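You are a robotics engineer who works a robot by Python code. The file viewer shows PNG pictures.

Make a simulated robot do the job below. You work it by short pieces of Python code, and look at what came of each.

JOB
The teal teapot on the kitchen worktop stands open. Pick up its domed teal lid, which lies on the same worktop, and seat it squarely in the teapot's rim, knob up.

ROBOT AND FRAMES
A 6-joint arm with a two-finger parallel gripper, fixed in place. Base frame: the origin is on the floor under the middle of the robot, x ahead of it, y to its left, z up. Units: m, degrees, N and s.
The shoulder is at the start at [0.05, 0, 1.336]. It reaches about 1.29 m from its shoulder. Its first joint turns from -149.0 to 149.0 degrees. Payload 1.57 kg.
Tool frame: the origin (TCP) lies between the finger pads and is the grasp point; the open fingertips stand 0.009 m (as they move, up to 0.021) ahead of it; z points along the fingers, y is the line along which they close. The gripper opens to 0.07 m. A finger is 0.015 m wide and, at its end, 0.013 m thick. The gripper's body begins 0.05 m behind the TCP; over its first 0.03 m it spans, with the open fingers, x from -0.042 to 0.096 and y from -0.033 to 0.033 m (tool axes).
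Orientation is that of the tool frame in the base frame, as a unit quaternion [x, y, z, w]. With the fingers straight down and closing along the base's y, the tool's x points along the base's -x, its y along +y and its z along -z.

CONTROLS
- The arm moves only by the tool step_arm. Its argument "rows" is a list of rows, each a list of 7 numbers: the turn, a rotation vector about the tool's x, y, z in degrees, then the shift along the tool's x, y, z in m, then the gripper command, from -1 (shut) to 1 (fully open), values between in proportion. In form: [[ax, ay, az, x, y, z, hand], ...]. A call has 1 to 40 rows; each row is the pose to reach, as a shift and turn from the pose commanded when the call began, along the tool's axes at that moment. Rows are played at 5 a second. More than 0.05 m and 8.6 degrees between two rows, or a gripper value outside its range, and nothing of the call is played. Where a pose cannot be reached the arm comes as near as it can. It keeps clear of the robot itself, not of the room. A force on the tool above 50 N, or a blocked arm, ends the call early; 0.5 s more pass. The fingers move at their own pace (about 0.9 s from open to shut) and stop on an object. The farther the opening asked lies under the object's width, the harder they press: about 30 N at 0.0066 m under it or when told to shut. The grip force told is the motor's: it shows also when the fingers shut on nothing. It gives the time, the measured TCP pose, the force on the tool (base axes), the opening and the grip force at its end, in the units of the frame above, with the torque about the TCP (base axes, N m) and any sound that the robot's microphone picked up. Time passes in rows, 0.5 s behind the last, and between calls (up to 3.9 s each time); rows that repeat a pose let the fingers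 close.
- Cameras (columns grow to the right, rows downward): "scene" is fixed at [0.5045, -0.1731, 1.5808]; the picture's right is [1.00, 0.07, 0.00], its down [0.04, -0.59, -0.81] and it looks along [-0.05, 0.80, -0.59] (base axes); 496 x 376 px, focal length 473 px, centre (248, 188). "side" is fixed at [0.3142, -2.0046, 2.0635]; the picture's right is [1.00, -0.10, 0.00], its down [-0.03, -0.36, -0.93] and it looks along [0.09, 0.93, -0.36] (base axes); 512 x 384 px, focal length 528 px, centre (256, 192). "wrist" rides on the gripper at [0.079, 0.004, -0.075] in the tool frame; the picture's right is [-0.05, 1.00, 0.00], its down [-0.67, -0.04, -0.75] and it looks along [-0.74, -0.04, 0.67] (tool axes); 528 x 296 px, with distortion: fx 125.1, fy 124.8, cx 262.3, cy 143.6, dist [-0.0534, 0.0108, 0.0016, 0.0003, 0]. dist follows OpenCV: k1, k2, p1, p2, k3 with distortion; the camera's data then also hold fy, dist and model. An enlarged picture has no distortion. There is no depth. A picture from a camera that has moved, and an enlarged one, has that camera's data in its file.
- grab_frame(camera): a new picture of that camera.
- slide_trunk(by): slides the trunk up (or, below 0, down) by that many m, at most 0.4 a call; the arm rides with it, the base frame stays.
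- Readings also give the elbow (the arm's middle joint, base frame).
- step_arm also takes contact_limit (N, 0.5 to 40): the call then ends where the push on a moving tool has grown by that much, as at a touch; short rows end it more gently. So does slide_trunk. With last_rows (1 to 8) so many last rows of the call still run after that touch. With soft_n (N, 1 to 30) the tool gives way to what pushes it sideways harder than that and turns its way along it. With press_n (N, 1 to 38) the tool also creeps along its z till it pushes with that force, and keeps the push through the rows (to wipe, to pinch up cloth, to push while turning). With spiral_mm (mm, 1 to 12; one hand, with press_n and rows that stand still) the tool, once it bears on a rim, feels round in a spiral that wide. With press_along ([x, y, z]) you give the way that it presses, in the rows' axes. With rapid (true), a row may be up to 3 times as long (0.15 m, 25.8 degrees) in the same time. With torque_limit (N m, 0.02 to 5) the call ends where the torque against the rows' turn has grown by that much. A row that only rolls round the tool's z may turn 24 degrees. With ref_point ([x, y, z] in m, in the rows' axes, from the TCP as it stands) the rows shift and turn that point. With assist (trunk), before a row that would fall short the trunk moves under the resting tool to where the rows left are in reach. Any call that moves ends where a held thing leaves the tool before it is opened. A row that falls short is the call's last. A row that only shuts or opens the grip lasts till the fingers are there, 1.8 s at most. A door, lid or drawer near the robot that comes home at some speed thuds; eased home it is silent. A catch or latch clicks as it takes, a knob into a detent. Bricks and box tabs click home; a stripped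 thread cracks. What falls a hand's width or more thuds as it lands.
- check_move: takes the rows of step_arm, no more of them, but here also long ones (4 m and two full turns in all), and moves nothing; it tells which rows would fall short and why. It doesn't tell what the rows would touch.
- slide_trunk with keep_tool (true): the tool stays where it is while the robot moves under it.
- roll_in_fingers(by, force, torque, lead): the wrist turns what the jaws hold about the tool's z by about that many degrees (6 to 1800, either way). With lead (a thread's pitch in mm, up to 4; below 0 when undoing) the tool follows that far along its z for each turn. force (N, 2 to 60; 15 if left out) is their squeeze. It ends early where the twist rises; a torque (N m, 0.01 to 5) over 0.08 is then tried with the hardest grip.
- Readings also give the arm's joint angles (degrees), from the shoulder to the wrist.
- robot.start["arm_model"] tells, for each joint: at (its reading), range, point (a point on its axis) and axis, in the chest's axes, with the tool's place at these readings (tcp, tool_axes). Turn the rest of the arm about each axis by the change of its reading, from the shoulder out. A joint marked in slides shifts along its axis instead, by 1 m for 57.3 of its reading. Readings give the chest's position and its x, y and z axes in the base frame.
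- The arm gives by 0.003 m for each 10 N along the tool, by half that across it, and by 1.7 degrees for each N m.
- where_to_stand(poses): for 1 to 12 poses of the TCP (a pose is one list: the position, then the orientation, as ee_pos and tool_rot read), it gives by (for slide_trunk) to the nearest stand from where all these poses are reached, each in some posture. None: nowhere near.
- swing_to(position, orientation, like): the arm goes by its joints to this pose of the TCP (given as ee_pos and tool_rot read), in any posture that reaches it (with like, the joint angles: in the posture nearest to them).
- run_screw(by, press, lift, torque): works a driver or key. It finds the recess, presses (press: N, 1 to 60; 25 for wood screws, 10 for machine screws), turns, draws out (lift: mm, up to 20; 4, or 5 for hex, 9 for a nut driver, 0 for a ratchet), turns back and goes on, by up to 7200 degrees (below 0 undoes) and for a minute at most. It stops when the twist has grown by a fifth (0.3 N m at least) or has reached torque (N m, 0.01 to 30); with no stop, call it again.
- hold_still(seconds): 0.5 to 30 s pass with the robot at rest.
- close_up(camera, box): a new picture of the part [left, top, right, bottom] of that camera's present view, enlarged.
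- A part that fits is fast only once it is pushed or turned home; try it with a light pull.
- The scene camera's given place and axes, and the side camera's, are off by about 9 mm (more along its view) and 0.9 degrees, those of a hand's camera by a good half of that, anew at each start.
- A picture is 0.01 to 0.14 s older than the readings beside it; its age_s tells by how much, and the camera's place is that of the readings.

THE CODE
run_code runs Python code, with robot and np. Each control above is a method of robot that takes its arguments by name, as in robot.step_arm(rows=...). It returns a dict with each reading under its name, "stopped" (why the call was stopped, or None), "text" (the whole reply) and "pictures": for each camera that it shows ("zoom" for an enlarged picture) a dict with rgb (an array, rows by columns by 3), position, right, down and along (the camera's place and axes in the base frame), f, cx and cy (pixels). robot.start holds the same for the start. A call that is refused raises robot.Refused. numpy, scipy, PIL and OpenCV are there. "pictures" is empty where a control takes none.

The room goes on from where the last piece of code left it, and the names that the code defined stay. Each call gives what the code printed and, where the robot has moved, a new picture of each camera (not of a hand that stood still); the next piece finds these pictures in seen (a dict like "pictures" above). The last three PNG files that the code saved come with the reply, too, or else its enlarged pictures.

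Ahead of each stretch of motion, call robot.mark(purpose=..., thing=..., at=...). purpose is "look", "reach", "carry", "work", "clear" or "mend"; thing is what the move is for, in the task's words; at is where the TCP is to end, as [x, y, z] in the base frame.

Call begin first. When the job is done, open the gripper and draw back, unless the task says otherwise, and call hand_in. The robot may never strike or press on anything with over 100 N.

Request:
begin()

```text
The code runs in /workdir/runs/start0.
clock: 0.0
ee_pos: [0.0274, 0.6999, 1.1494]
tool_rot: [0.0, 1.0, 0.0, 0.0]
wrist_force: [0.1, 0.4, -0.1]
moment: [0.0, 0.0, -0.01]
grip_width: 0.0695
grip_force: 0.1
joint angles: [-91.8, 0.0, 6.3, 6.3, 0.0, -90.0, 91.8]
elbow: [0.0316, 0.5993, 1.336]
trunk travel left (down, up): [-0.831, 0.139]
chest position: [-0.0002, -0.0002, 1.3363]
chest axes: [[1.0, 0.0, 0.0001], [0.0, 1.0, -0.0001], [-0.0001, 0.0001, 1.0]]
at 0 s; pictures: scene, wrist, side
```

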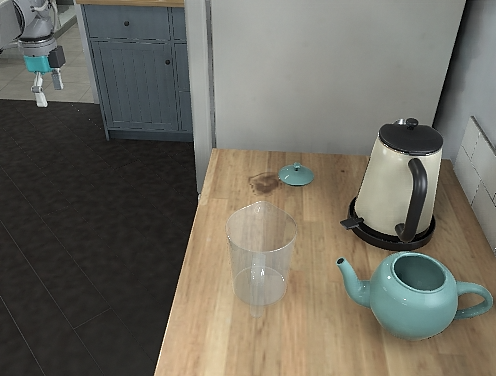

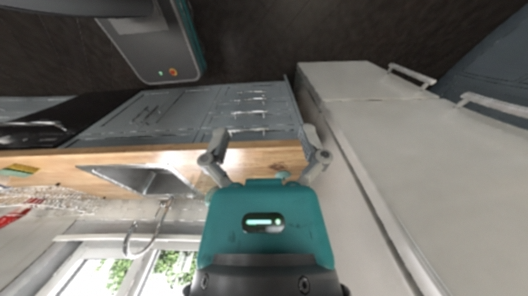

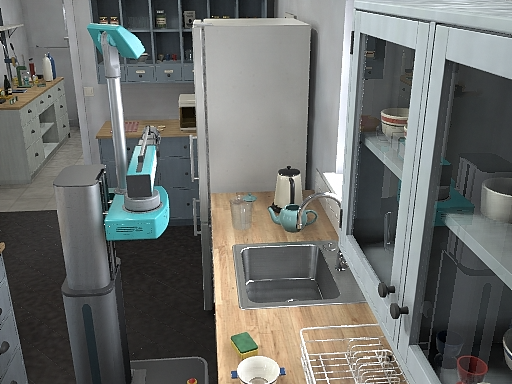

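```python
print(robot.start.keys())
print(robot.start['arm_model'])
for k,p in robot.start['pictures'].items():
    print(k,{a:b for a,b in p.items() if a!='rgb'})
z1=robot.close_up(camera='scene',box=[256,144,336,204])
z2=robot.close_up(camera='scene',box=[330,230,496,355])
z3=robot.close_up(camera='side',box=[220,160,330,242])
for z in (z1,z2,z3):
    print({a:b for a,b in z['pictures']['zoom'].items() if a!='rgb'}, z['pictures']['zoom']['rgb'].shape)
```

```text
dict_keys(['stopped', 'text', 'clock', 'ee_pos', 'tool_rot', 'wrist_force', 'moment', 'grip_width', 'grip_force', 'joint angles', 'elbow', 'trunk travel left (down, up)', 'chest position', 'chest axes', 'pictures', 'arm_model'])
{'at': [-91.81, 0.0, 6.31, 6.31, -0.01, -90.0, 91.82], 'range': [[-147.0, 147.0], [0.0, 0.0], [0.0, 18.0], [0.0, 18.0], [-164.0, 164.0], [-115.0, 115.0], [-172.0, 172.0]], 'point': [[0.0501, -0.0001, -0.1099], [0.0501, -0.0001, 0.0001], [0.0352, 0.4697, 0.0002], [0.0311, 0.5997, 0.0002], [0.0311, 0.5997, 0.0002], [0.028, 0.6997, 0.0002], [0.028, 0.6997, -0.0648]], 'axis': [[-0.0001, 0.0001, -1.0], [0.0, 0.0, 0.0], [-0.0317, 0.9995, 0.0001], [-0.0317, 0.9995, 0.0001], [-0.0317, 0.9995, 0.0001], [0.9995, 0.0317, 0.0001], [0.0001, 0.0001, -1.0]], 'slides': [False, False, True, True, False, False, False], 'tcp': [0.028, 0.6997, -0.1859], 'tool_axes': [[-1.0, 0.0, -0.0001], [0.0, 1.0, 0.0001], [0.0001, 0.0001, -1.0]]}
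scene {'position': array([ 0.5045, -0.1731,  1.5808]), 'right': array([0.9978, 0.0666, 0.    ]), 'down': array([ 0.0395, -0.5917, -0.8052]), 'along': array([-0.0536,  0.8034, -0.593 ]), 'f': 473.0, 'cx': 248.0, 'cy': 188.0, 'age_s': 0.065}
wrist {'position': array([-0.0515,  0.7031,  1.2239]), 'right': array([5.420e-02, 9.986e-01, 5.000e-04]), 'down': array([ 0.6669, -0.0365,  0.7443]), 'along': array([ 0.7431, -0.04  , -0.6679]), 'f': 125.1, 'cx': 262.3, 'cy': 143.6, 'fy': 124.8, 'dist': array([-0.0534,  0.0108,  0.0016,  0.0003,  0.    ]), 'model': 'radial', 'age_s': 0.04}
side {'position': array([ 0.3142, -2.0046,  2.0635]), 'right': array([ 0.9953, -0.0964,  0.    ]), 'down': array([-0.0347, -0.3578, -0.9332]), 'along': array([ 0.09  ,  0.9288, -0.3594]), 'f': 527.5, 'cx': 256.0, 'cy': 192.0, 'age_s': 0.09}
{'position': array([ 0.5045, -0.1731,  1.5808]), 'right': array([0.9978, 0.0666, 0.    ]), 'down': array([ 0.0395, -0.5917, -0.8052]), 'along': array([-0.0536,  0.8034, -0.593 ]), 'f': 2932.5, 'cx': -49.6, 'cy': 274.8, 'age_s': 0.065} (376, 496, 3)
{'position': array([ 0.5045, -0.1731,  1.5808]), 'right': array([0.9978, 0.0666, 0.    ]), 'down': array([ 0.0395, -0.5917, -0.8052]), 'along': array([-0.0536,  0.8034, -0.593 ]), 'f': 1413.2, 'cx': -245.0, 'cy': -124.2, 'age_s': 0.065} (376, 496, 3)
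{'position': array([ 0.3142, -2.0046,  2.0635]), 'right': array([ 0.9953, -0.0964,  0.    ]), 'down': array([-0.0347, -0.3578, -0.9332]), 'along': array([ 0.09  ,  0.9288, -0.3594]), 'f': 2455.3, 'cx': 167.6, 'cy': 150.1, 'age_s': 0.09} (384, 512, 3)
at 0 s; pictures: 002_zoom.png, 003_zoom.png, 004_zoom.png
```

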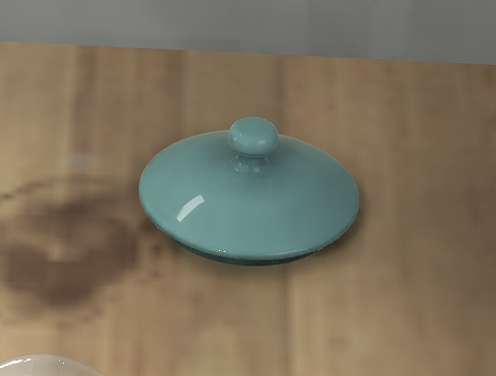

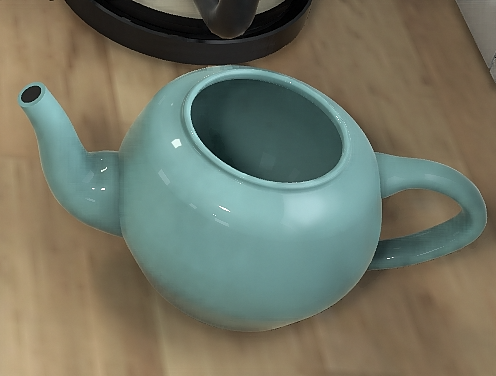

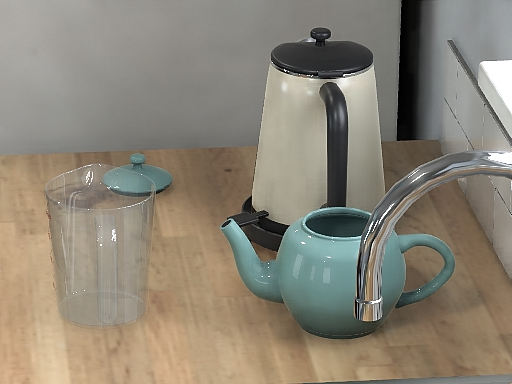

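```python
from PIL import Image
import cv2
def ray(p,u,v):
    if 'dist' in p and p.get('dist') is not None:
        K=np.array([[p['f'],0,p['cx']],[0,p.get('fy',p['f']),p['cy']],[0,0,1]])
        x,y=cv2.undistortPoints(np.array([[[u,v]]],float),K,np.array(p['dist']))[0,0]
    else:
        x,y=(u-p['cx'])/p['f'],(v-p['cy'])/p['f']
    d=p['along']+x*p['right']+y*p['down']
    return np.array(p['position']),d/np.linalg.norm(d)
def tri(*rs):
    A=np.zeros((3,3));b=np.zeros(3)
    for o,d in rs:
        M=np.eye(3)-np.outer(d,d);A+=M;b+=M@o
    X=np.linalg.solve(A,b)
    return X,[np.linalg.norm(np.cross(X-o,d)) for o,d in rs]
def onz(r,z):
    o,d=r;return o+d*(z-o[2])/d[2]
def proj(p,X):
    X=np.atleast_2d(X)-p['position']
    c=np.stack([X@p['right'],X@p['down'],X@p['along']],1)
    if 'dist' in p and p.get('dist') is not None:
        K=np.array([[p['f'],0,p['cx']],[0,p.get('fy',p['f']),p['cy']],[0,0,1]])
        return cv2.projectPoints(c,np.zeros(3),np.zeros(3),K,np.array(p['dist']))[0][:,0]
    return np.stack([p['cx']+p['f']*c[:,0]/c[:,2],p['cy']+p['f']*c[:,1]/c[:,2]],1)
Z1,Z2,Z3=[z['pictures']['zoom'] for z in (z1,z2,z3)]
print('knob',tri(ray(Z1,253,135),ray(Z3,137.5,158.5)))
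print('lid',tri(ray(Z1,249,195),ray(Z3,137.5,179)))
print('rim',tri(ray(Z2,267,128),ray(Z3,340,222)))
print('spout',tri(ray(Z2,31,94),ray(Z3,226,224)))
z4=robot.close_up(camera='wrist',box=[220,140,340,208])
z5=robot.close_up(camera='scene',box=[0,20,120,110])
z6=robot.close_up(camera='side',box=[80,110,260,245])
Z4,Z5,Z6=[z['pictures']['zoom'] for z in (z4,z5,z6)]
```

```text
knob (array([0.54664504, 0.69230558, 1.00960707]), [np.float64(0.006895093679903041), np.float64(0.00689509367990276)])
lid (array([0.54674129, 0.69347718, 0.98307604]), [np.float64(0.0070043076131950386), np.float64(0.007004307613195541)])
rim (array([0.71956829, 0.32028784, 1.07724315]), [np.float64(0.0001940696269184848), np.float64(0.00019406962691858877)])
spout (array([0.6060034 , 0.34203287, 1.07090378]), [np.float64(0.003198001688887526), np.float64(0.0031980016888877583)])
at 0 s; pictures: 005_zoom.png, 006_zoom.png, 007_zoom.png
```

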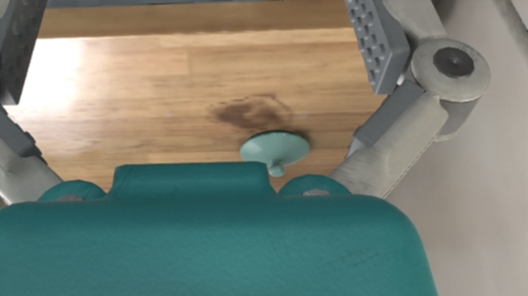

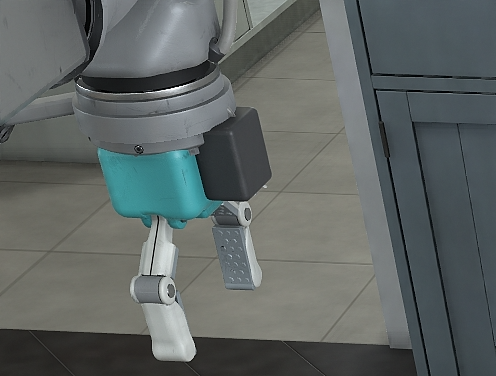

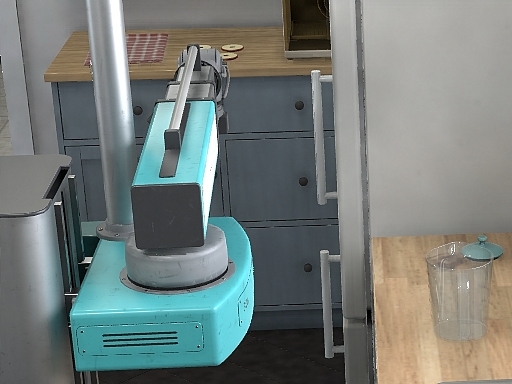

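```python
S=robot.start['pictures']
print('knob',tri(ray(Z1,253,135),ray(Z4,277,170)))
print('knob',tri(ray(Z3,137.5,158.5),ray(Z4,277,170)))
print('knob3',tri(ray(Z1,253,135),ray(Z3,137.5,158.5),ray(Z4,277,170)))
print('lid',tri(ray(Z1,249,195),ray(Z4,275,148)))
print('lid3',tri(ray(Z1,249,195),ray(Z3,137.5,179),ray(Z4,275,148)))
tcp=np.array(robot.start['ee_pos'])
print(proj(Z5,[tcp+[0,.035,-.009],tcp+[0,-.035,-.009],tcp+[0,-.048,-.009]]))
for z in (0.95,0.97,0.99):
    print(z,'back-left corner',onz(ray(S['scene'],212,149),z),onz(ray(S['side'],211,193),z))
    print('  back right',onz(ray(S['scene'],440,159),z), 'jug', onz(ray(S['scene'],260,285),z), onz(ray(Z3,102,310),z))
print('jug top',tri(ray(S['scene'],262,229),ray(Z3,100,188)))
print('kettle top',tri(ray(S['scene'],412,121),ray(Z3,320,32)))
print('kettle handle',tri(ray(S['scene'],418,168),ray(Z3,335,95)))
z7=robot.close_up(camera='side',box=[270,170,356,235])
z8=robot.close_up(camera='wrist',box=[150,120,350,232])
z9=robot.close_up(camera='scene',box=[378,240,461,303])
Z7,Z8,Z9=[z['pictures']['zoom'] for z in (z7,z8,z9)]
```

```text
knob (array([0.55688434, 0.78426501, 0.9402901 ]), [np.float64(0.006380465697051171), np.float64(0.006380465697051246)])
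knob (array([0.54166681, 0.78358258, 0.95870285]), [np.float64(0.01636863122055003), np.float64(0.016368631220549584)])
knob3 (array([0.55020692, 0.78363833, 0.95417388]), [np.float64(0.009780585505309192), np.float64(0.019483522168213595), np.float64(0.01566655273706614)])
lid (array([0.55690805, 0.78521987, 0.91109132]), [np.float64(0.0064467433273214065), np.float64(0.006446743327321308)])
lid3 (array([0.54990466, 0.78429443, 0.92614393]), [np.float64(0.010514474860456709), np.float64(0.02011951840163068), np.float64(0.016066290835455663)])
[[225.61111044 308.75592215]
 [169.28084861 370.39666619]
 [158.08485471 382.64815183]]
0.95 back-left corner [0.34542602 0.8416222  0.95      ] [0.3296988  0.88219349 0.95      ]
  back right [0.9094652  0.83258264 0.95      ] jug [0.48770468 0.39581344 0.95      ] [0.47624793 0.4018797  0.95      ]
0.97 back-left corner [0.35046958 0.80944965 0.97      ] [0.32942042 0.83034269 0.97      ]
  back right [0.89662547 0.8006967  0.97      ] jug [0.48823719 0.3777756  0.97      ] [0.47333733 0.358656   0.97      ]
0.99 back-left corner [0.35551314 0.7772771  0.99      ] [0.32914204 0.77849188 0.99      ]
  back right [0.88378573 0.76881076 0.99      ] jug [0.4887697  0.35973776 0.99      ] [0.47042672 0.3154323  0.99      ]
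jug top (array([0.4816824 , 0.37664964, 1.10015996]), [np.float64(0.008034567005117857), np.float64(0.008034567005117935)])
kettle top (array([0.72477318, 0.52088596, 1.21711417]), [np.float64(0.0021861544126077063), np.float64(0.0021861544126074665)])
kettle handle (array([0.73339877, 0.46477501, 1.1637962 ]), [np.float64(0.0022833775742004663), np.float64(0.002283377574200507)])
at 0 s; pictures: 008_zoom.png, 009_zoom.png, 010_zoom.png
```

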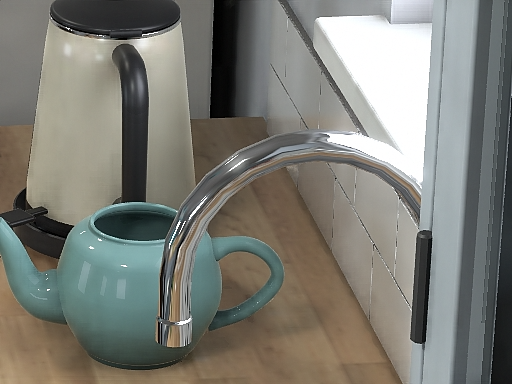

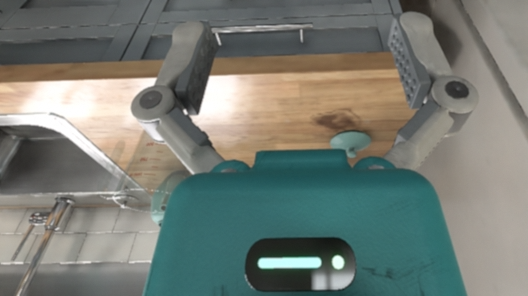

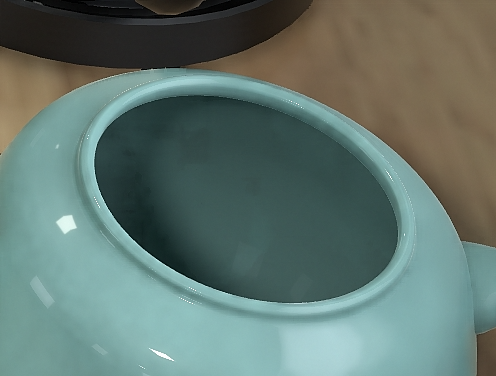

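```python
from scipy.spatial.transform import Rotation as Rot
from scipy.interpolate import CubicSpline
R0=Rot.from_quat([0,1,0,0])
cmd=np.array(robot.start['ee_pos'],float); hand=1.0
def g(w): return float(np.clip(w/0.035-1,-1,1))
def rows_from(pts,hands):
    return [[0,0,0,*map(float,R0.inv().apply(p-cmd)),float(h)] for p,h in zip(pts,hands)]
def bez(ctrl,n):
    ctrl=np.array(ctrl,float)
    from math import comb
    m=len(ctrl)-1
    t=np.linspace(0,1,600)[:,None]
    P=sum(comb(m,i)*t**i*(1-t)**(m-i)*ctrl[i] for i in range(m+1))
    s=np.r_[0,np.cumsum(np.linalg.norm(np.diff(P,axis=0),axis=1))]
    u=np.arange(1,n+1)/n; u=u*u*(3-2*u)
    return np.stack([np.interp(u*s[-1],s,P[:,k]) for k in range(3)],1)
def show(r):
    print(r['text'])
tgt=np.array([0.553,0.782,1.045])
pts=bez([cmd,[0.30,0.735,1.15],[0.53,0.775,1.14],tgt],21)
rows=rows_from(pts,np.linspace(1,g(0.042),21))
print(robot.check_move(rows=rows)['text'])
robot.mark(purpose='reach',thing='domed teal lid',at=tgt.tolist())
r1=robot.step_arm(rows=rows); show(r1)
cmd=tgt.copy(); hand=g(0.042)
```

```text
would fall short: row 9, 10, 11, 12, 13, 14, 15, 16, 17, 18, 19, 20, 21 (row 9: the arm can't take that pose from this posture; short by 0.02 m and 0.0 degrees; no clear posture reaches the last pose from here; with assist the robot looks for a place from which the rows are in reach)
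clock: 2.3
ee_pos: [0.2282, 0.7277, 1.1498]
tool_rot: [0.0, 1.0, 0.0, 0.001]
wrist_force: [0.1, -0.1, 0.5]
moment: [-0.01, -0.03, -0.02]
grip_width: 0.0588
grip_force: 0.0
joint angles: [-76.3, 0.0, 7.7, 7.7, -0.1, -90.0, 76.2]
elbow: [0.2046, 0.6341, 1.3347]
out of reach, approached as far as the arm can: row 9 (row 9: the arm can't take that pose from this posture; short by 0.019 m and 0.0 degrees)
joints allow a turn about the tool's z of: [90.0, -240.0]
trunk travel left (down, up): [-0.831, 0.139]
chest position: [-0.0005, -0.0002, 1.3363]
chest axes: [[1.0, 0.0, 0.0003], [0.0, 1.0, -0.0001], [-0.0003, 0.0001, 1.0]]
at 2 s; pictures: scene, wrist, side
```

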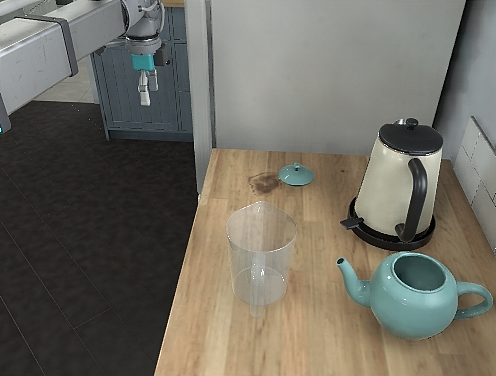

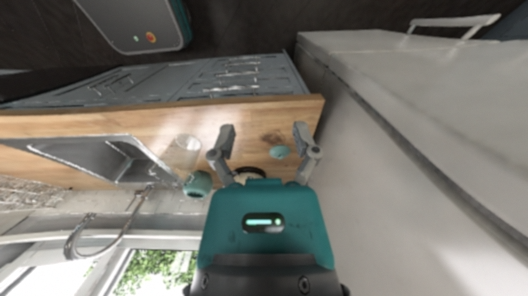

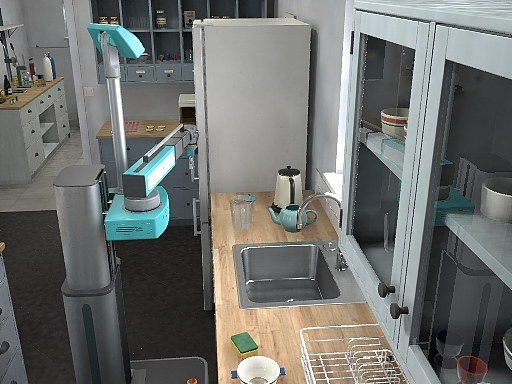

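```python
print(robot.where_to_stand(poses=[[0.553,0.782,1.045,0,1,0,0]])['text'])
print(robot.where_to_stand(poses=[[0.553,0.782,0.95,0,1,0,0]])['text'])
print(robot.where_to_stand(poses=[[0.746,0.381,1.06,0,1,0,0]])['text'])
for dz in (-0.03,-0.019,-0.01,-0.005,0,0.003,0.005,0.01,0.02):
    print(dz, robot.check_move(rows=[[0,0,0,-0.3,0.05,dz,0.5]])['text'])
W1=seen['wrist']
a=robot.close_up(camera='wrist',box=[236,128,324,177])['pictures']['zoom']
b=robot.close_up(camera='wrist',box=[150,155,238,204])['pictures']['zoom']
c=robot.close_up(camera='scene',box=[104,50,187,113])['pictures']['zoom']
A1,B1,C1=a,b,c
```

```text
by: None
by: -0.2
by: None
-0.03 would fall short: row 1 (row 1: the arm can't take that pose from this posture; short by 0.284 m and 0.0 degrees; no clear posture reaches the last pose from here; with assist the robot looks for a place from which the rows are in reach)
-0.019 would fall short: row 1 (row 1: the arm can't take that pose from this posture; short by 0.272 m and 0.0 degrees; no clear posture reaches the last pose from here; with assist the robot looks for a place from which the rows are in reach)
-0.01 would fall short: row 1 (row 1: the arm can't take that pose from this posture; short by 0.239 m and 0.0 degrees; no clear posture reaches the last pose from here; with assist the robot looks for a place from which the rows are in reach)
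-0.005 would fall short: row 1 (row 1: the arm can't take that pose from this posture; short by 0.141 m and 0.0 degrees; no clear posture reaches the last pose from here; with assist the robot looks for a place from which the rows are in reach)
0 every row is in reach
0.003 would fall short: row 1 (row 1: the arm can't take that pose from this posture; short by 0.108 m and 0.0 degrees; no clear posture reaches the last pose from here; with assist the robot looks for a place from which the rows are in reach)
0.005 would fall short: row 1 (row 1: the arm can't take that pose from this posture; short by 0.173 m and 0.0 degrees; no clear posture reaches the last pose from here; with assist the robot looks for a place from which the rows are in reach)
0.01 would fall short: row 1 (row 1: the arm can't take that pose from this posture; short by 0.228 m and 0.0 degrees; no clear posture reaches the last pose from here; with assist the robot looks for a place from which the rows are in reach)
0.02 would fall short: row 1 (row 1: the arm can't take that pose from this posture; short by 0.272 m and 0.0 degrees; no clear posture reaches the last pose from here; with assist the robot looks for a place from which the rows are in reach)
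at 2 s; pictures: scene, wrist, side, 026_zoom.png, 027_zoom.png, 028_zoom.png
```

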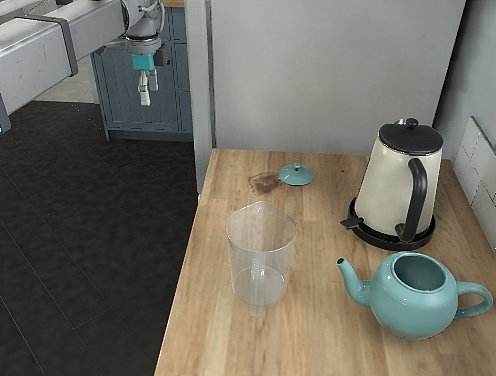

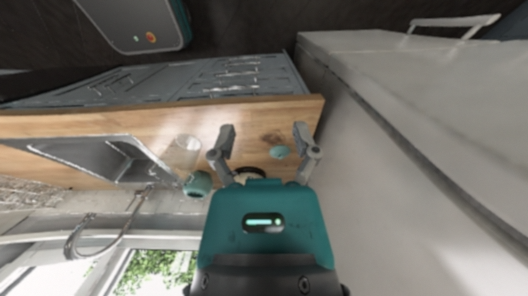

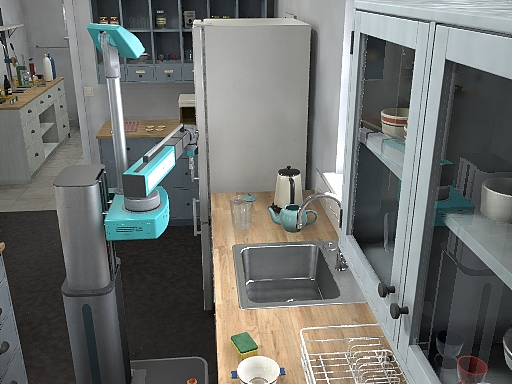

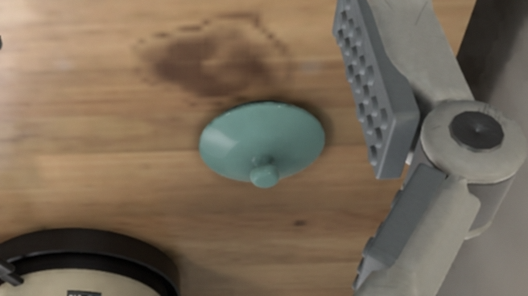

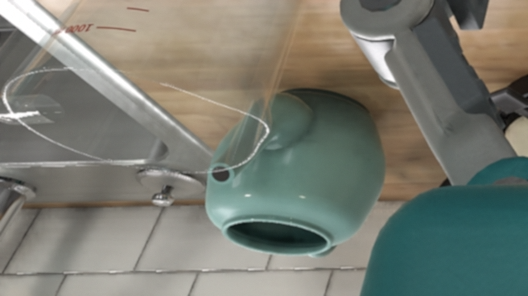

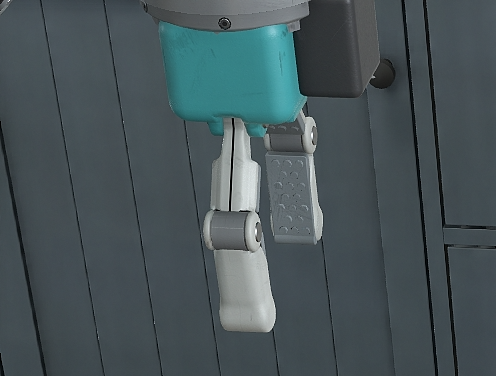

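```python
print('knob w0,w1',tri(ray(Z4,277,170),ray(A1,264,176)))
print('knob s,w1',tri(ray(Z1,253,136),ray(A1,264,176)))
print('knob all',tri(ray(Z1,253,136),ray(A1,264,176),ray(Z4,277,170)))
print('lid s,w1',tri(ray(Z1,249,195),ray(A1,262,142)))
print('rim',tri(ray(Z2,267,128),ray(B1,277,236)))
print('spout',tri(ray(Z2,31,94),ray(B1,221,174)))
print('jug top',tri(ray(S['scene'],262,229),ray(B1,135,120)))
for z in (0.89,0.90,0.91): print('corner',onz(ray(W1,324,98),z),onz(ray(S['scene'],212,149),z))
cmd=np.array(r1['ee_pos'],float)
tgt=np.array([0.555,0.783,cmd[2]])
pts=bez([cmd,tgt],12)
rows=rows_from(pts,np.linspace(g(0.058),g(0.042),12))
print(robot.check_move(rows=rows)['text'])
```

```text
knob w0,w1 (array([0.56425271, 0.78294213, 0.93065647]), [np.float64(0.000727580974167932), np.float64(0.0007275809741679719)])
knob s,w1 (array([0.55654261, 0.7847906 , 0.94142214]), [np.float64(0.005020780085891151), np.float64(0.005020780085891118)])
knob all (array([0.55613481, 0.78361066, 0.93918025]), [np.float64(0.007487041344882808), np.float64(0.002603207548619817), np.float64(0.004924423466544309)])
lid s,w1 (array([0.55666823, 0.78607188, 0.91276842]), [np.float64(0.0048491465867131905), np.float64(0.004849146586713202)])
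rim (array([0.74331762, 0.37604326, 1.01767505]), [np.float64(0.0023202169049763048), np.float64(0.002320216904976213)])
spout (array([0.61875031, 0.39427587, 1.01723162]), [np.float64(0.0020452514876840786), np.float64(0.002045251487684315)])
jug top (array([0.48545655, 0.43162219, 1.04605558]), [np.float64(0.0034432994045864498), np.float64(0.003443299404586318)])
corner [0.33436771 0.90062842 0.89      ] [0.33029533 0.93813985 0.89      ]
corner [0.32881179 0.89558704 0.9       ] [0.33281711 0.92205357 0.9       ]
corner [0.32325587 0.89054566 0.91      ] [0.33533889 0.9059673  0.91      ]
every row is in reach
at 2 s; pictures: scene, wrist, side
```

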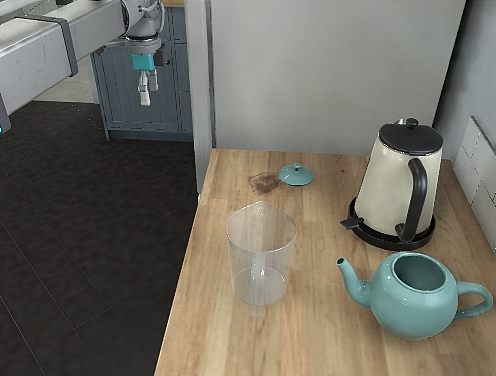

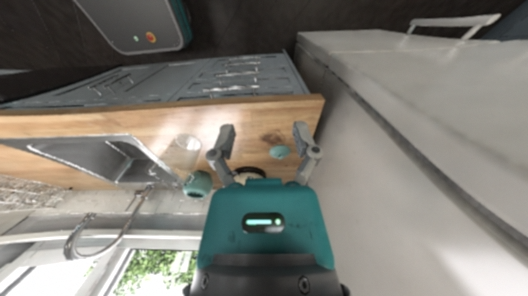

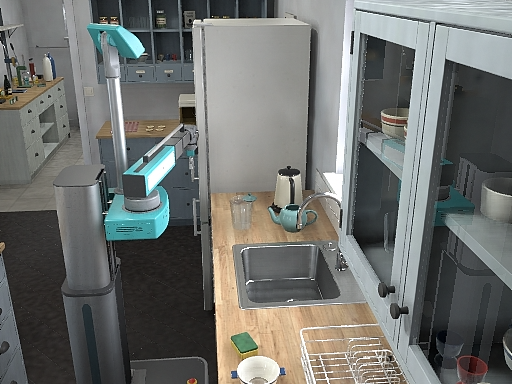

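```python
from scipy.optimize import least_squares
def corr(p,e):
    q=dict(p); R=Rot.from_rotvec(e[3:6])
    q['position']=p['position']+e[:3]
    for k in ('right','down','along'): q[k]=R.apply(p[k])
    return q
obs=[ # cam, picture, point, u, v, sigma(px)
('s',Z1,'knob',253,136,1.5),('w',A1,'knob',264,176,1),('w',Z4,'knob',277,170,1),('d',Z3,'knob',137.5,158.5,1),
('s',Z1,'lid',249,195,2),('w',A1,'lid',262,142,1.5),('w',Z4,'lid',275,148,1.5),('d',Z3,'lid',137.5,179,1),
('s',Z2,'rim',267,128,2),('w',B1,'rim',277,236,2),('d',Z3,'rim',340,222,2),
('s',Z2,'spout',31,94,1),('w',B1,'spout',221,174,1),('d',Z3,'spout',226,224,1),
]
known={'f0':np.array(robot.start['ee_pos'])+[0,.0348,-.009]}
obs+=[('s',Z5,'f0',240,289,4)]
init={'knob':[.556,.784,.94],'lid':[.556,.784,.912],'rim':[.743,.376,1.017],'spout':[.619,.394,1.017]}
def BA():
    names=list(init)
    def un(x):
        E={'s':x[0:6],'w':x[6:12],'d':x[12:18]}
        P={n:x[18+3*i:21+3*i] for i,n in enumerate(names)};P.update(known);return E,P
    def res(x):
        E,P=un(x);r=[]
        for c,p,n,u,v,s in obs: r+=list((proj(corr(p,E[c]),P[n])[0]-[u,v])/s)
        for c,k in (('s',1),('w',.55),('d',1)): r+=list(E[c][:3]/(.006*k))+list(E[c][3:]/(np.radians(.6)*k))
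        r+=list((P['knob'][:2]-P['lid'][:2])/.001)
        return np.array(r)
    o=least_squares(res,np.r_[np.zeros(18),np.concatenate([init[n] for n in names])],x_scale=.001)
    E,P=un(o.x);sd=np.sqrt(np.diag(np.linalg.inv(o.jac.T@o.jac)))
    print('cost',o.cost)
    for c in E: print(c,(E[c][:3]*1e3).round(1),np.degrees(E[c][3:]).round(2))
    for i,n in enumerate(names): print(n,P[n].round(4),(sd[18+3*i:21+3*i]*1e3).round(1))
    return E,P
E,P=BA()
```

```text
cost 7.412636263023231
s [-3.2  3.1  0.2] [-0.48 -0.27  0.38]
w [-4.  -1.7  1. ] [ 0.18 -0.27  0.03]
d [ 3.5 -2.9 -0.5] [-0.61  0.09 -0.06]
knob [0.5525 0.7819 0.9397] [2.9 3.8 4.4]
lid [0.5526 0.7825 0.9114] [3.  3.9 4.5]
rim [0.7385 0.3744 1.0194] [3.4 4.3 4.4]
spout [0.6153 0.3916 1.0174] [2.8 4.  3.8]
at 2 s; pictures: none, as the robot has not moved
```

```python
tgt=np.array([0.5525,0.782,cmd[2]])
pts=bez([cmd,tgt],12)
rows=rows_from(pts,np.linspace(g(0.058),g(0.042),12))
ck=robot.check_move(rows=rows)['text']; print(ck)
assert 'every row' in ck
robot.mark(purpose='reach',thing='domed teal lid',at=[0.5525,0.782,1.0])
r2=robot.step_arm(rows=rows); show(r2)
cmd=tgt.copy(); hand=g(0.042)
assert r2['stopped'] is None
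def zoom(cam,pic,X,w,h):
    u,v=proj(pic,X)[0]
    return robot.close_up(camera=cam,box=[int(u-w/2),int(v-h/2),int(u-w/2)+w,int(v-h/2)+h])['pictures']['zoom']
A2=zoom('wrist',r2['pictures']['wrist'],P['lid'],88,49)
B2=zoom('wrist',r2['pictures']['wrist'],P['rim'],88,49)
r3=robot.slide_trunk(by=-0.15); show(r3)
W3=robot.grab_frame(camera='wrist')['pictures']['wrist']
A3=zoom('wrist',W3,P['knob'],160,90)
```

```text
every row is in reach
clock: 5.1
ee_pos: [0.5525, 0.7818, 1.1494]
tool_rot: [0.0, 1.0, -0.001, -0.001]
wrist_force: [0.8, -0.1, -0.4]
moment: [-0.02, 0.01, -0.02]
grip_width: 0.0435
grip_force: 0.1
joint angles: [-57.2, 0.0, 12.9, 12.9, 0.1, -90.1, 57.2]
elbow: [0.5015, 0.6989, 1.3357]
joints allow a turn about the tool's z of: [110.0, -230.0]
trunk travel left (down, up): [-0.831, 0.139]
chest position: [-0.0, -0.0002, 1.3363]
chest axes: [[1.0, 0.0, -0.0001], [0.0, 1.0, -0.0001], [0.0001, 0.0001, 1.0]]
Traceback (most recent call last):
  File "code8", line 14, in <module>
    A2=zoom('wrist',r2['pictures']['wrist'],P['lid'],88,49)
                    ~~~~~~~~~~~~~~^^^^^^^^^
KeyError: 'wrist'
at 5 s; pictures: scene, wrist, side
```

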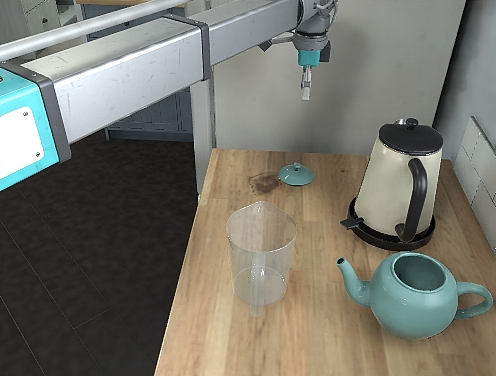

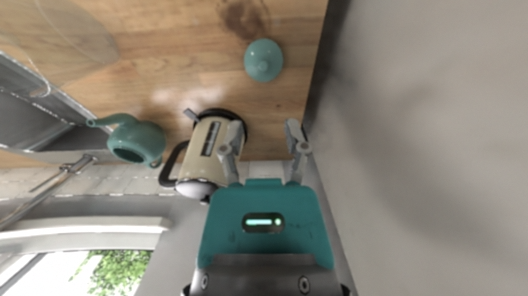

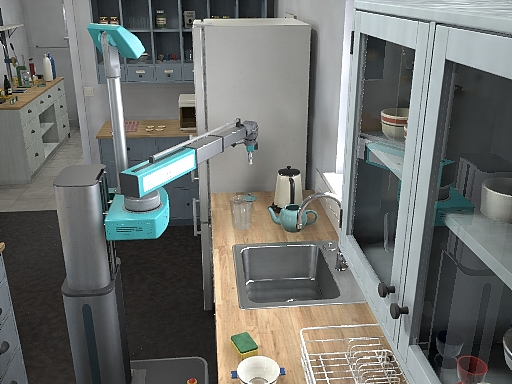

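```python
W2=seen['wrist']
A2=zoom('wrist',W2,P['lid'],100,56)
B2=zoom('wrist',W2,(P['rim']+P['spout'])/2,120,67)
C2=zoom('scene',seen['scene'],np.array(r2['ee_pos'])+[0,0,.02],83,63)
F2=robot.close_up(camera='wrist',box=[205,105,325,172])['pictures']['zoom']
D2=zoom('side',seen['side'],np.array(r2['ee_pos'])+[0,0,.02],86,64)
def sv(name,*ps,k=1):
    ims=[cv2.resize(p['rgb'] if isinstance(p,dict) else p,None,fx=k,fy=k,interpolation=cv2.INTER_CUBIC) for p in ps]
    W=max(i.shape[1] for i in ims)
    Image.fromarray(np.vstack([np.pad(i,((0,0),(0,W-i.shape[1]),(0,0))) for i in ims])).save(name)
sv('a.png',A2,F2,k=2);sv('b.png',B2,k=2);sv('c.png',C2,D2)
for p in (A2,B2,F2): print(p['f'],p['cx'],p['cy'],p['along'])
```

```text
605.5 265.7 564.0 [ 0.7408 -0.0399 -0.6706]
504.3 910.7 159.1 [ 0.7408 -0.0399 -0.6706]
540.6 252.0 171.0 [ 0.7408 -0.0399 -0.6706]
at 5 s; pictures: a.png, b.png, c.png
```

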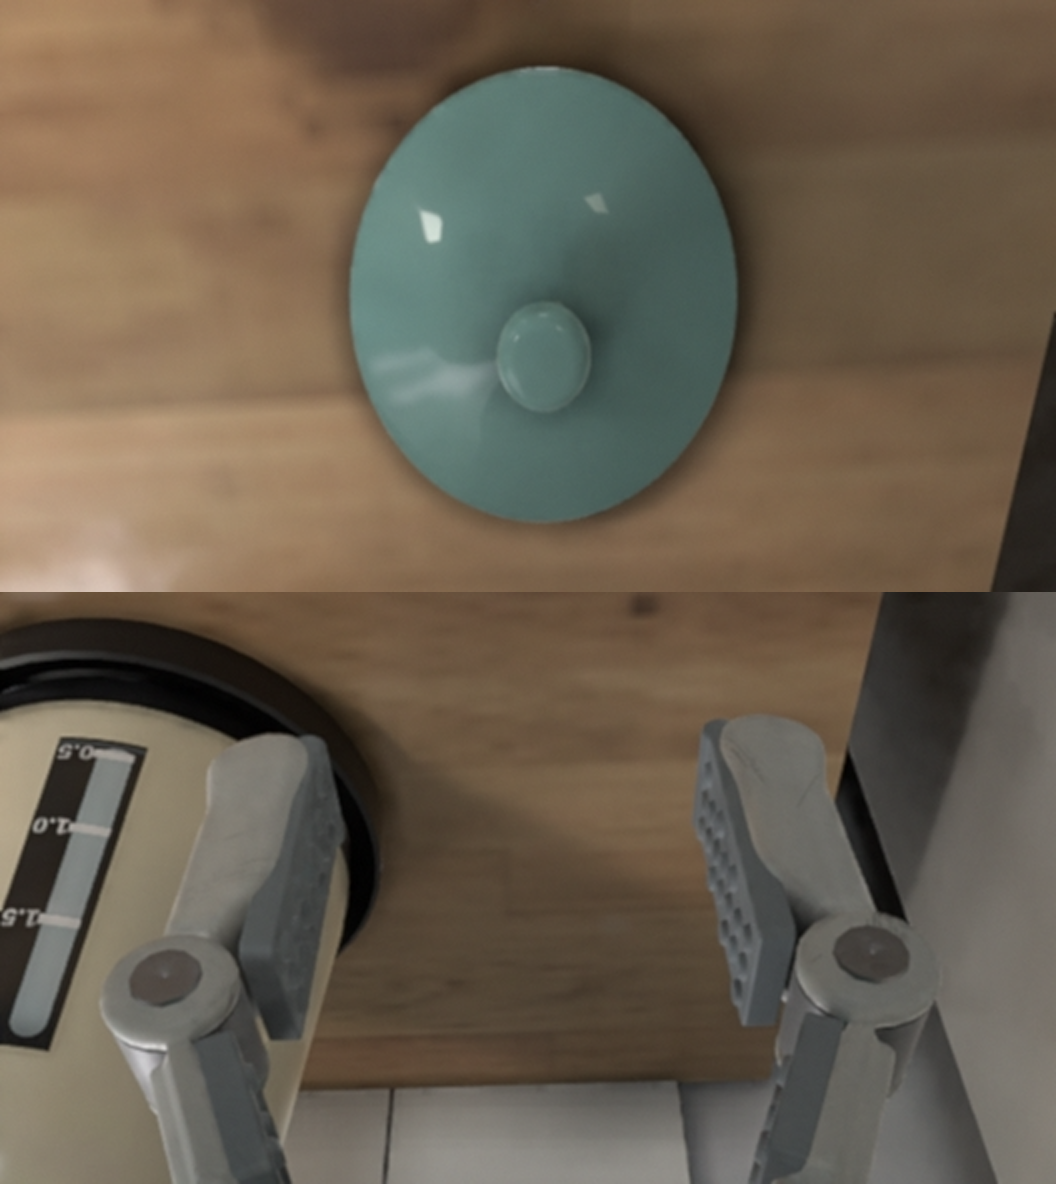

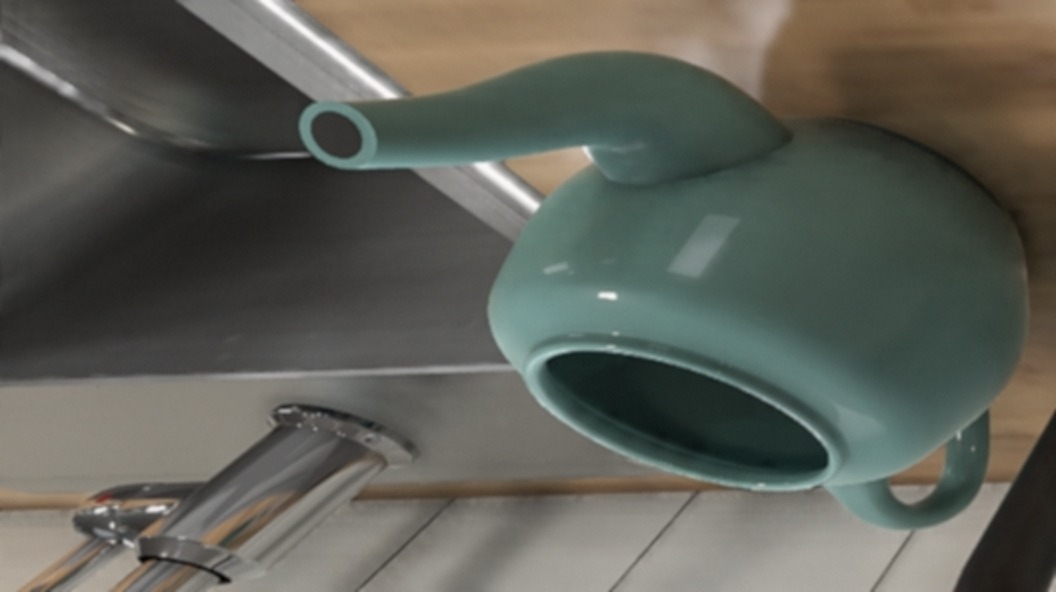

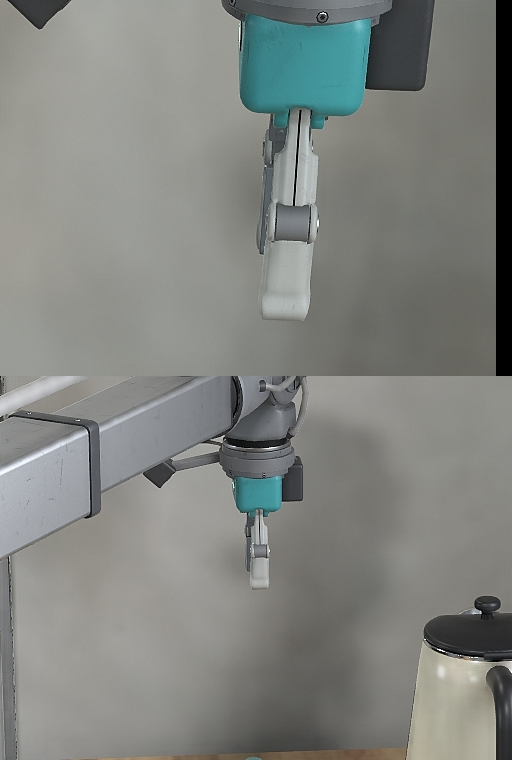

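```python
obs+=[('w',A2,'knob',272,178.3,1),('w',B2,'spout',168.5,67,1),('w',B2,'rim',344,208,3)]
T2=np.array(r2['ee_pos'])
for t in (0.016,0.018,0.020):
    pts_=[T2+[-.0075,-.02175,-t],T2+[.0075,-.02175,-t],T2+[-.0075,.02175,-t],T2+[.0075,.02175,-t]]
    print(t,proj(F2,pts_).round(1).tolist(), proj(C2,T2+[0,-.031,-t+.001]),proj(corr(C2,E['s']),T2+[0,-.031,-t+.001]))
E,P=BA()
t=.018
known.update(ln=T2+[-.0075,-.02175,-t],lf=T2+[.0075,-.02175,-t],rn=T2+[-.0075,.02175,-t],rf=T2+[.0075,.02175,-t],nt=T2+[0,-.031,-t+.001])
obs+=[('w',F2,'ln',163,75,5),('w',F2,'lf',173,123,5),('w',F2,'rn',351,67,5),('w',F2,'rf',347,117,5),('s',C2,'nt',284,320,3),('d',D2,'nt',260,213,2)]
E,P=BA()
```

```text
0.016 [[147.5, 78.0], [160.2, 129.7], [355.7, 69.7], [349.7, 123.0]] [[248.14472819 320.61347056]] [[269.58947044 302.17461276]]
0.018 [[148.8, 72.1], [161.2, 123.8], [354.5, 63.8], [348.7, 117.0]] [[247.78200763 325.74853687]] [[269.17144349 307.33298305]]
0.02 [[150.0, 66.3], [162.2, 118.0], [353.3, 58.1], [347.6, 111.2]] [[247.42014165 330.87150477]] [[268.75441745 312.47900246]]
cost 9.914850169037532
s [-2.7  6.  -0.9] [-0.56 -0.12  0.42]
w [-3.5 -2.2  1.3] [0.17 0.03 0.19]
d [ 3.7 -2.8 -0.4] [-0.63  0.12 -0.03]
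knob [0.5505 0.7825 0.9381] [2.3 3.2 3.1]
lid [0.5506 0.7831 0.9097] [2.4 3.3 3.2]
rim [0.7368 0.3766 1.0169] [2.7 3.3 3.6]
spout [0.6139 0.3936 1.0156] [2.4 3.2 3.2]
cost 13.75597262732329
s [-5.5  8.8 -2.3] [-0.31 -0.5   0.63]
w [-6.  -1.5  6.6] [ 0.17 -0.05  0.23]
d [ 3.  -2.5  0.4] [-0.54 -0.02  0.07]
knob [0.5481 0.7834 0.9443] [0.9 1.  1.2]
lid [0.5482 0.7841 0.9161] [1.  1.2 1.3]
rim [0.7341 0.3786 1.0233] [1.5 1.6 1.9]
spout [0.6118 0.395  1.0215] [1.1 1.4 1.6]
at 5 s; pictures: none, as the robot has not moved
```

```python
robot.mark(purpose='reach',thing='domed teal lid',at=[0.5525,0.782,0.995])
r3=robot.slide_trunk(by=-0.155); show(r3)
W3=robot.grab_frame(camera='wrist')['pictures']['wrist']
A3=robot.close_up(camera='wrist',box=[175,55,355,156])['pictures']['zoom']
K3=robot.close_up(camera='wrist',box=[214,90,314,146])['pictures']['zoom']
C3=robot.close_up(camera='scene',box=[256,130,339,193])['pictures']['zoom']
D3=zoom('side',seen['side'],np.array([.55,.783,.96]),86,64)
sv('a.png',A3,K3,k=2);sv('c.png',C3,D3,k=2)
```

```text
clock: 7.4
ee_pos: [0.5534, 0.7812, 0.9955]
tool_rot: [0.0, 1.0, -0.001, -0.001]
wrist_force: [-0.5, 0.2, 0.4]
moment: [-0.02, 0.04, -0.04]
grip_width: 0.0435
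grip_force: 0.0
joint angles: [-57.2, 0.0, 12.9, 12.9, 0.0, -90.1, 57.2]
elbow: [0.4992, 0.6988, 1.181]
trunk travel left (down, up): [-0.676, 0.294]
chest position: [-0.0001, 0.001, 1.1811]
chest axes: [[1.0, 0.0, 0.0], [0.0, 1.0, -0.0001], [0.0, 0.0001, 1.0]]
at 7 s; pictures: scene, wrist, side, a.png, c.png
```

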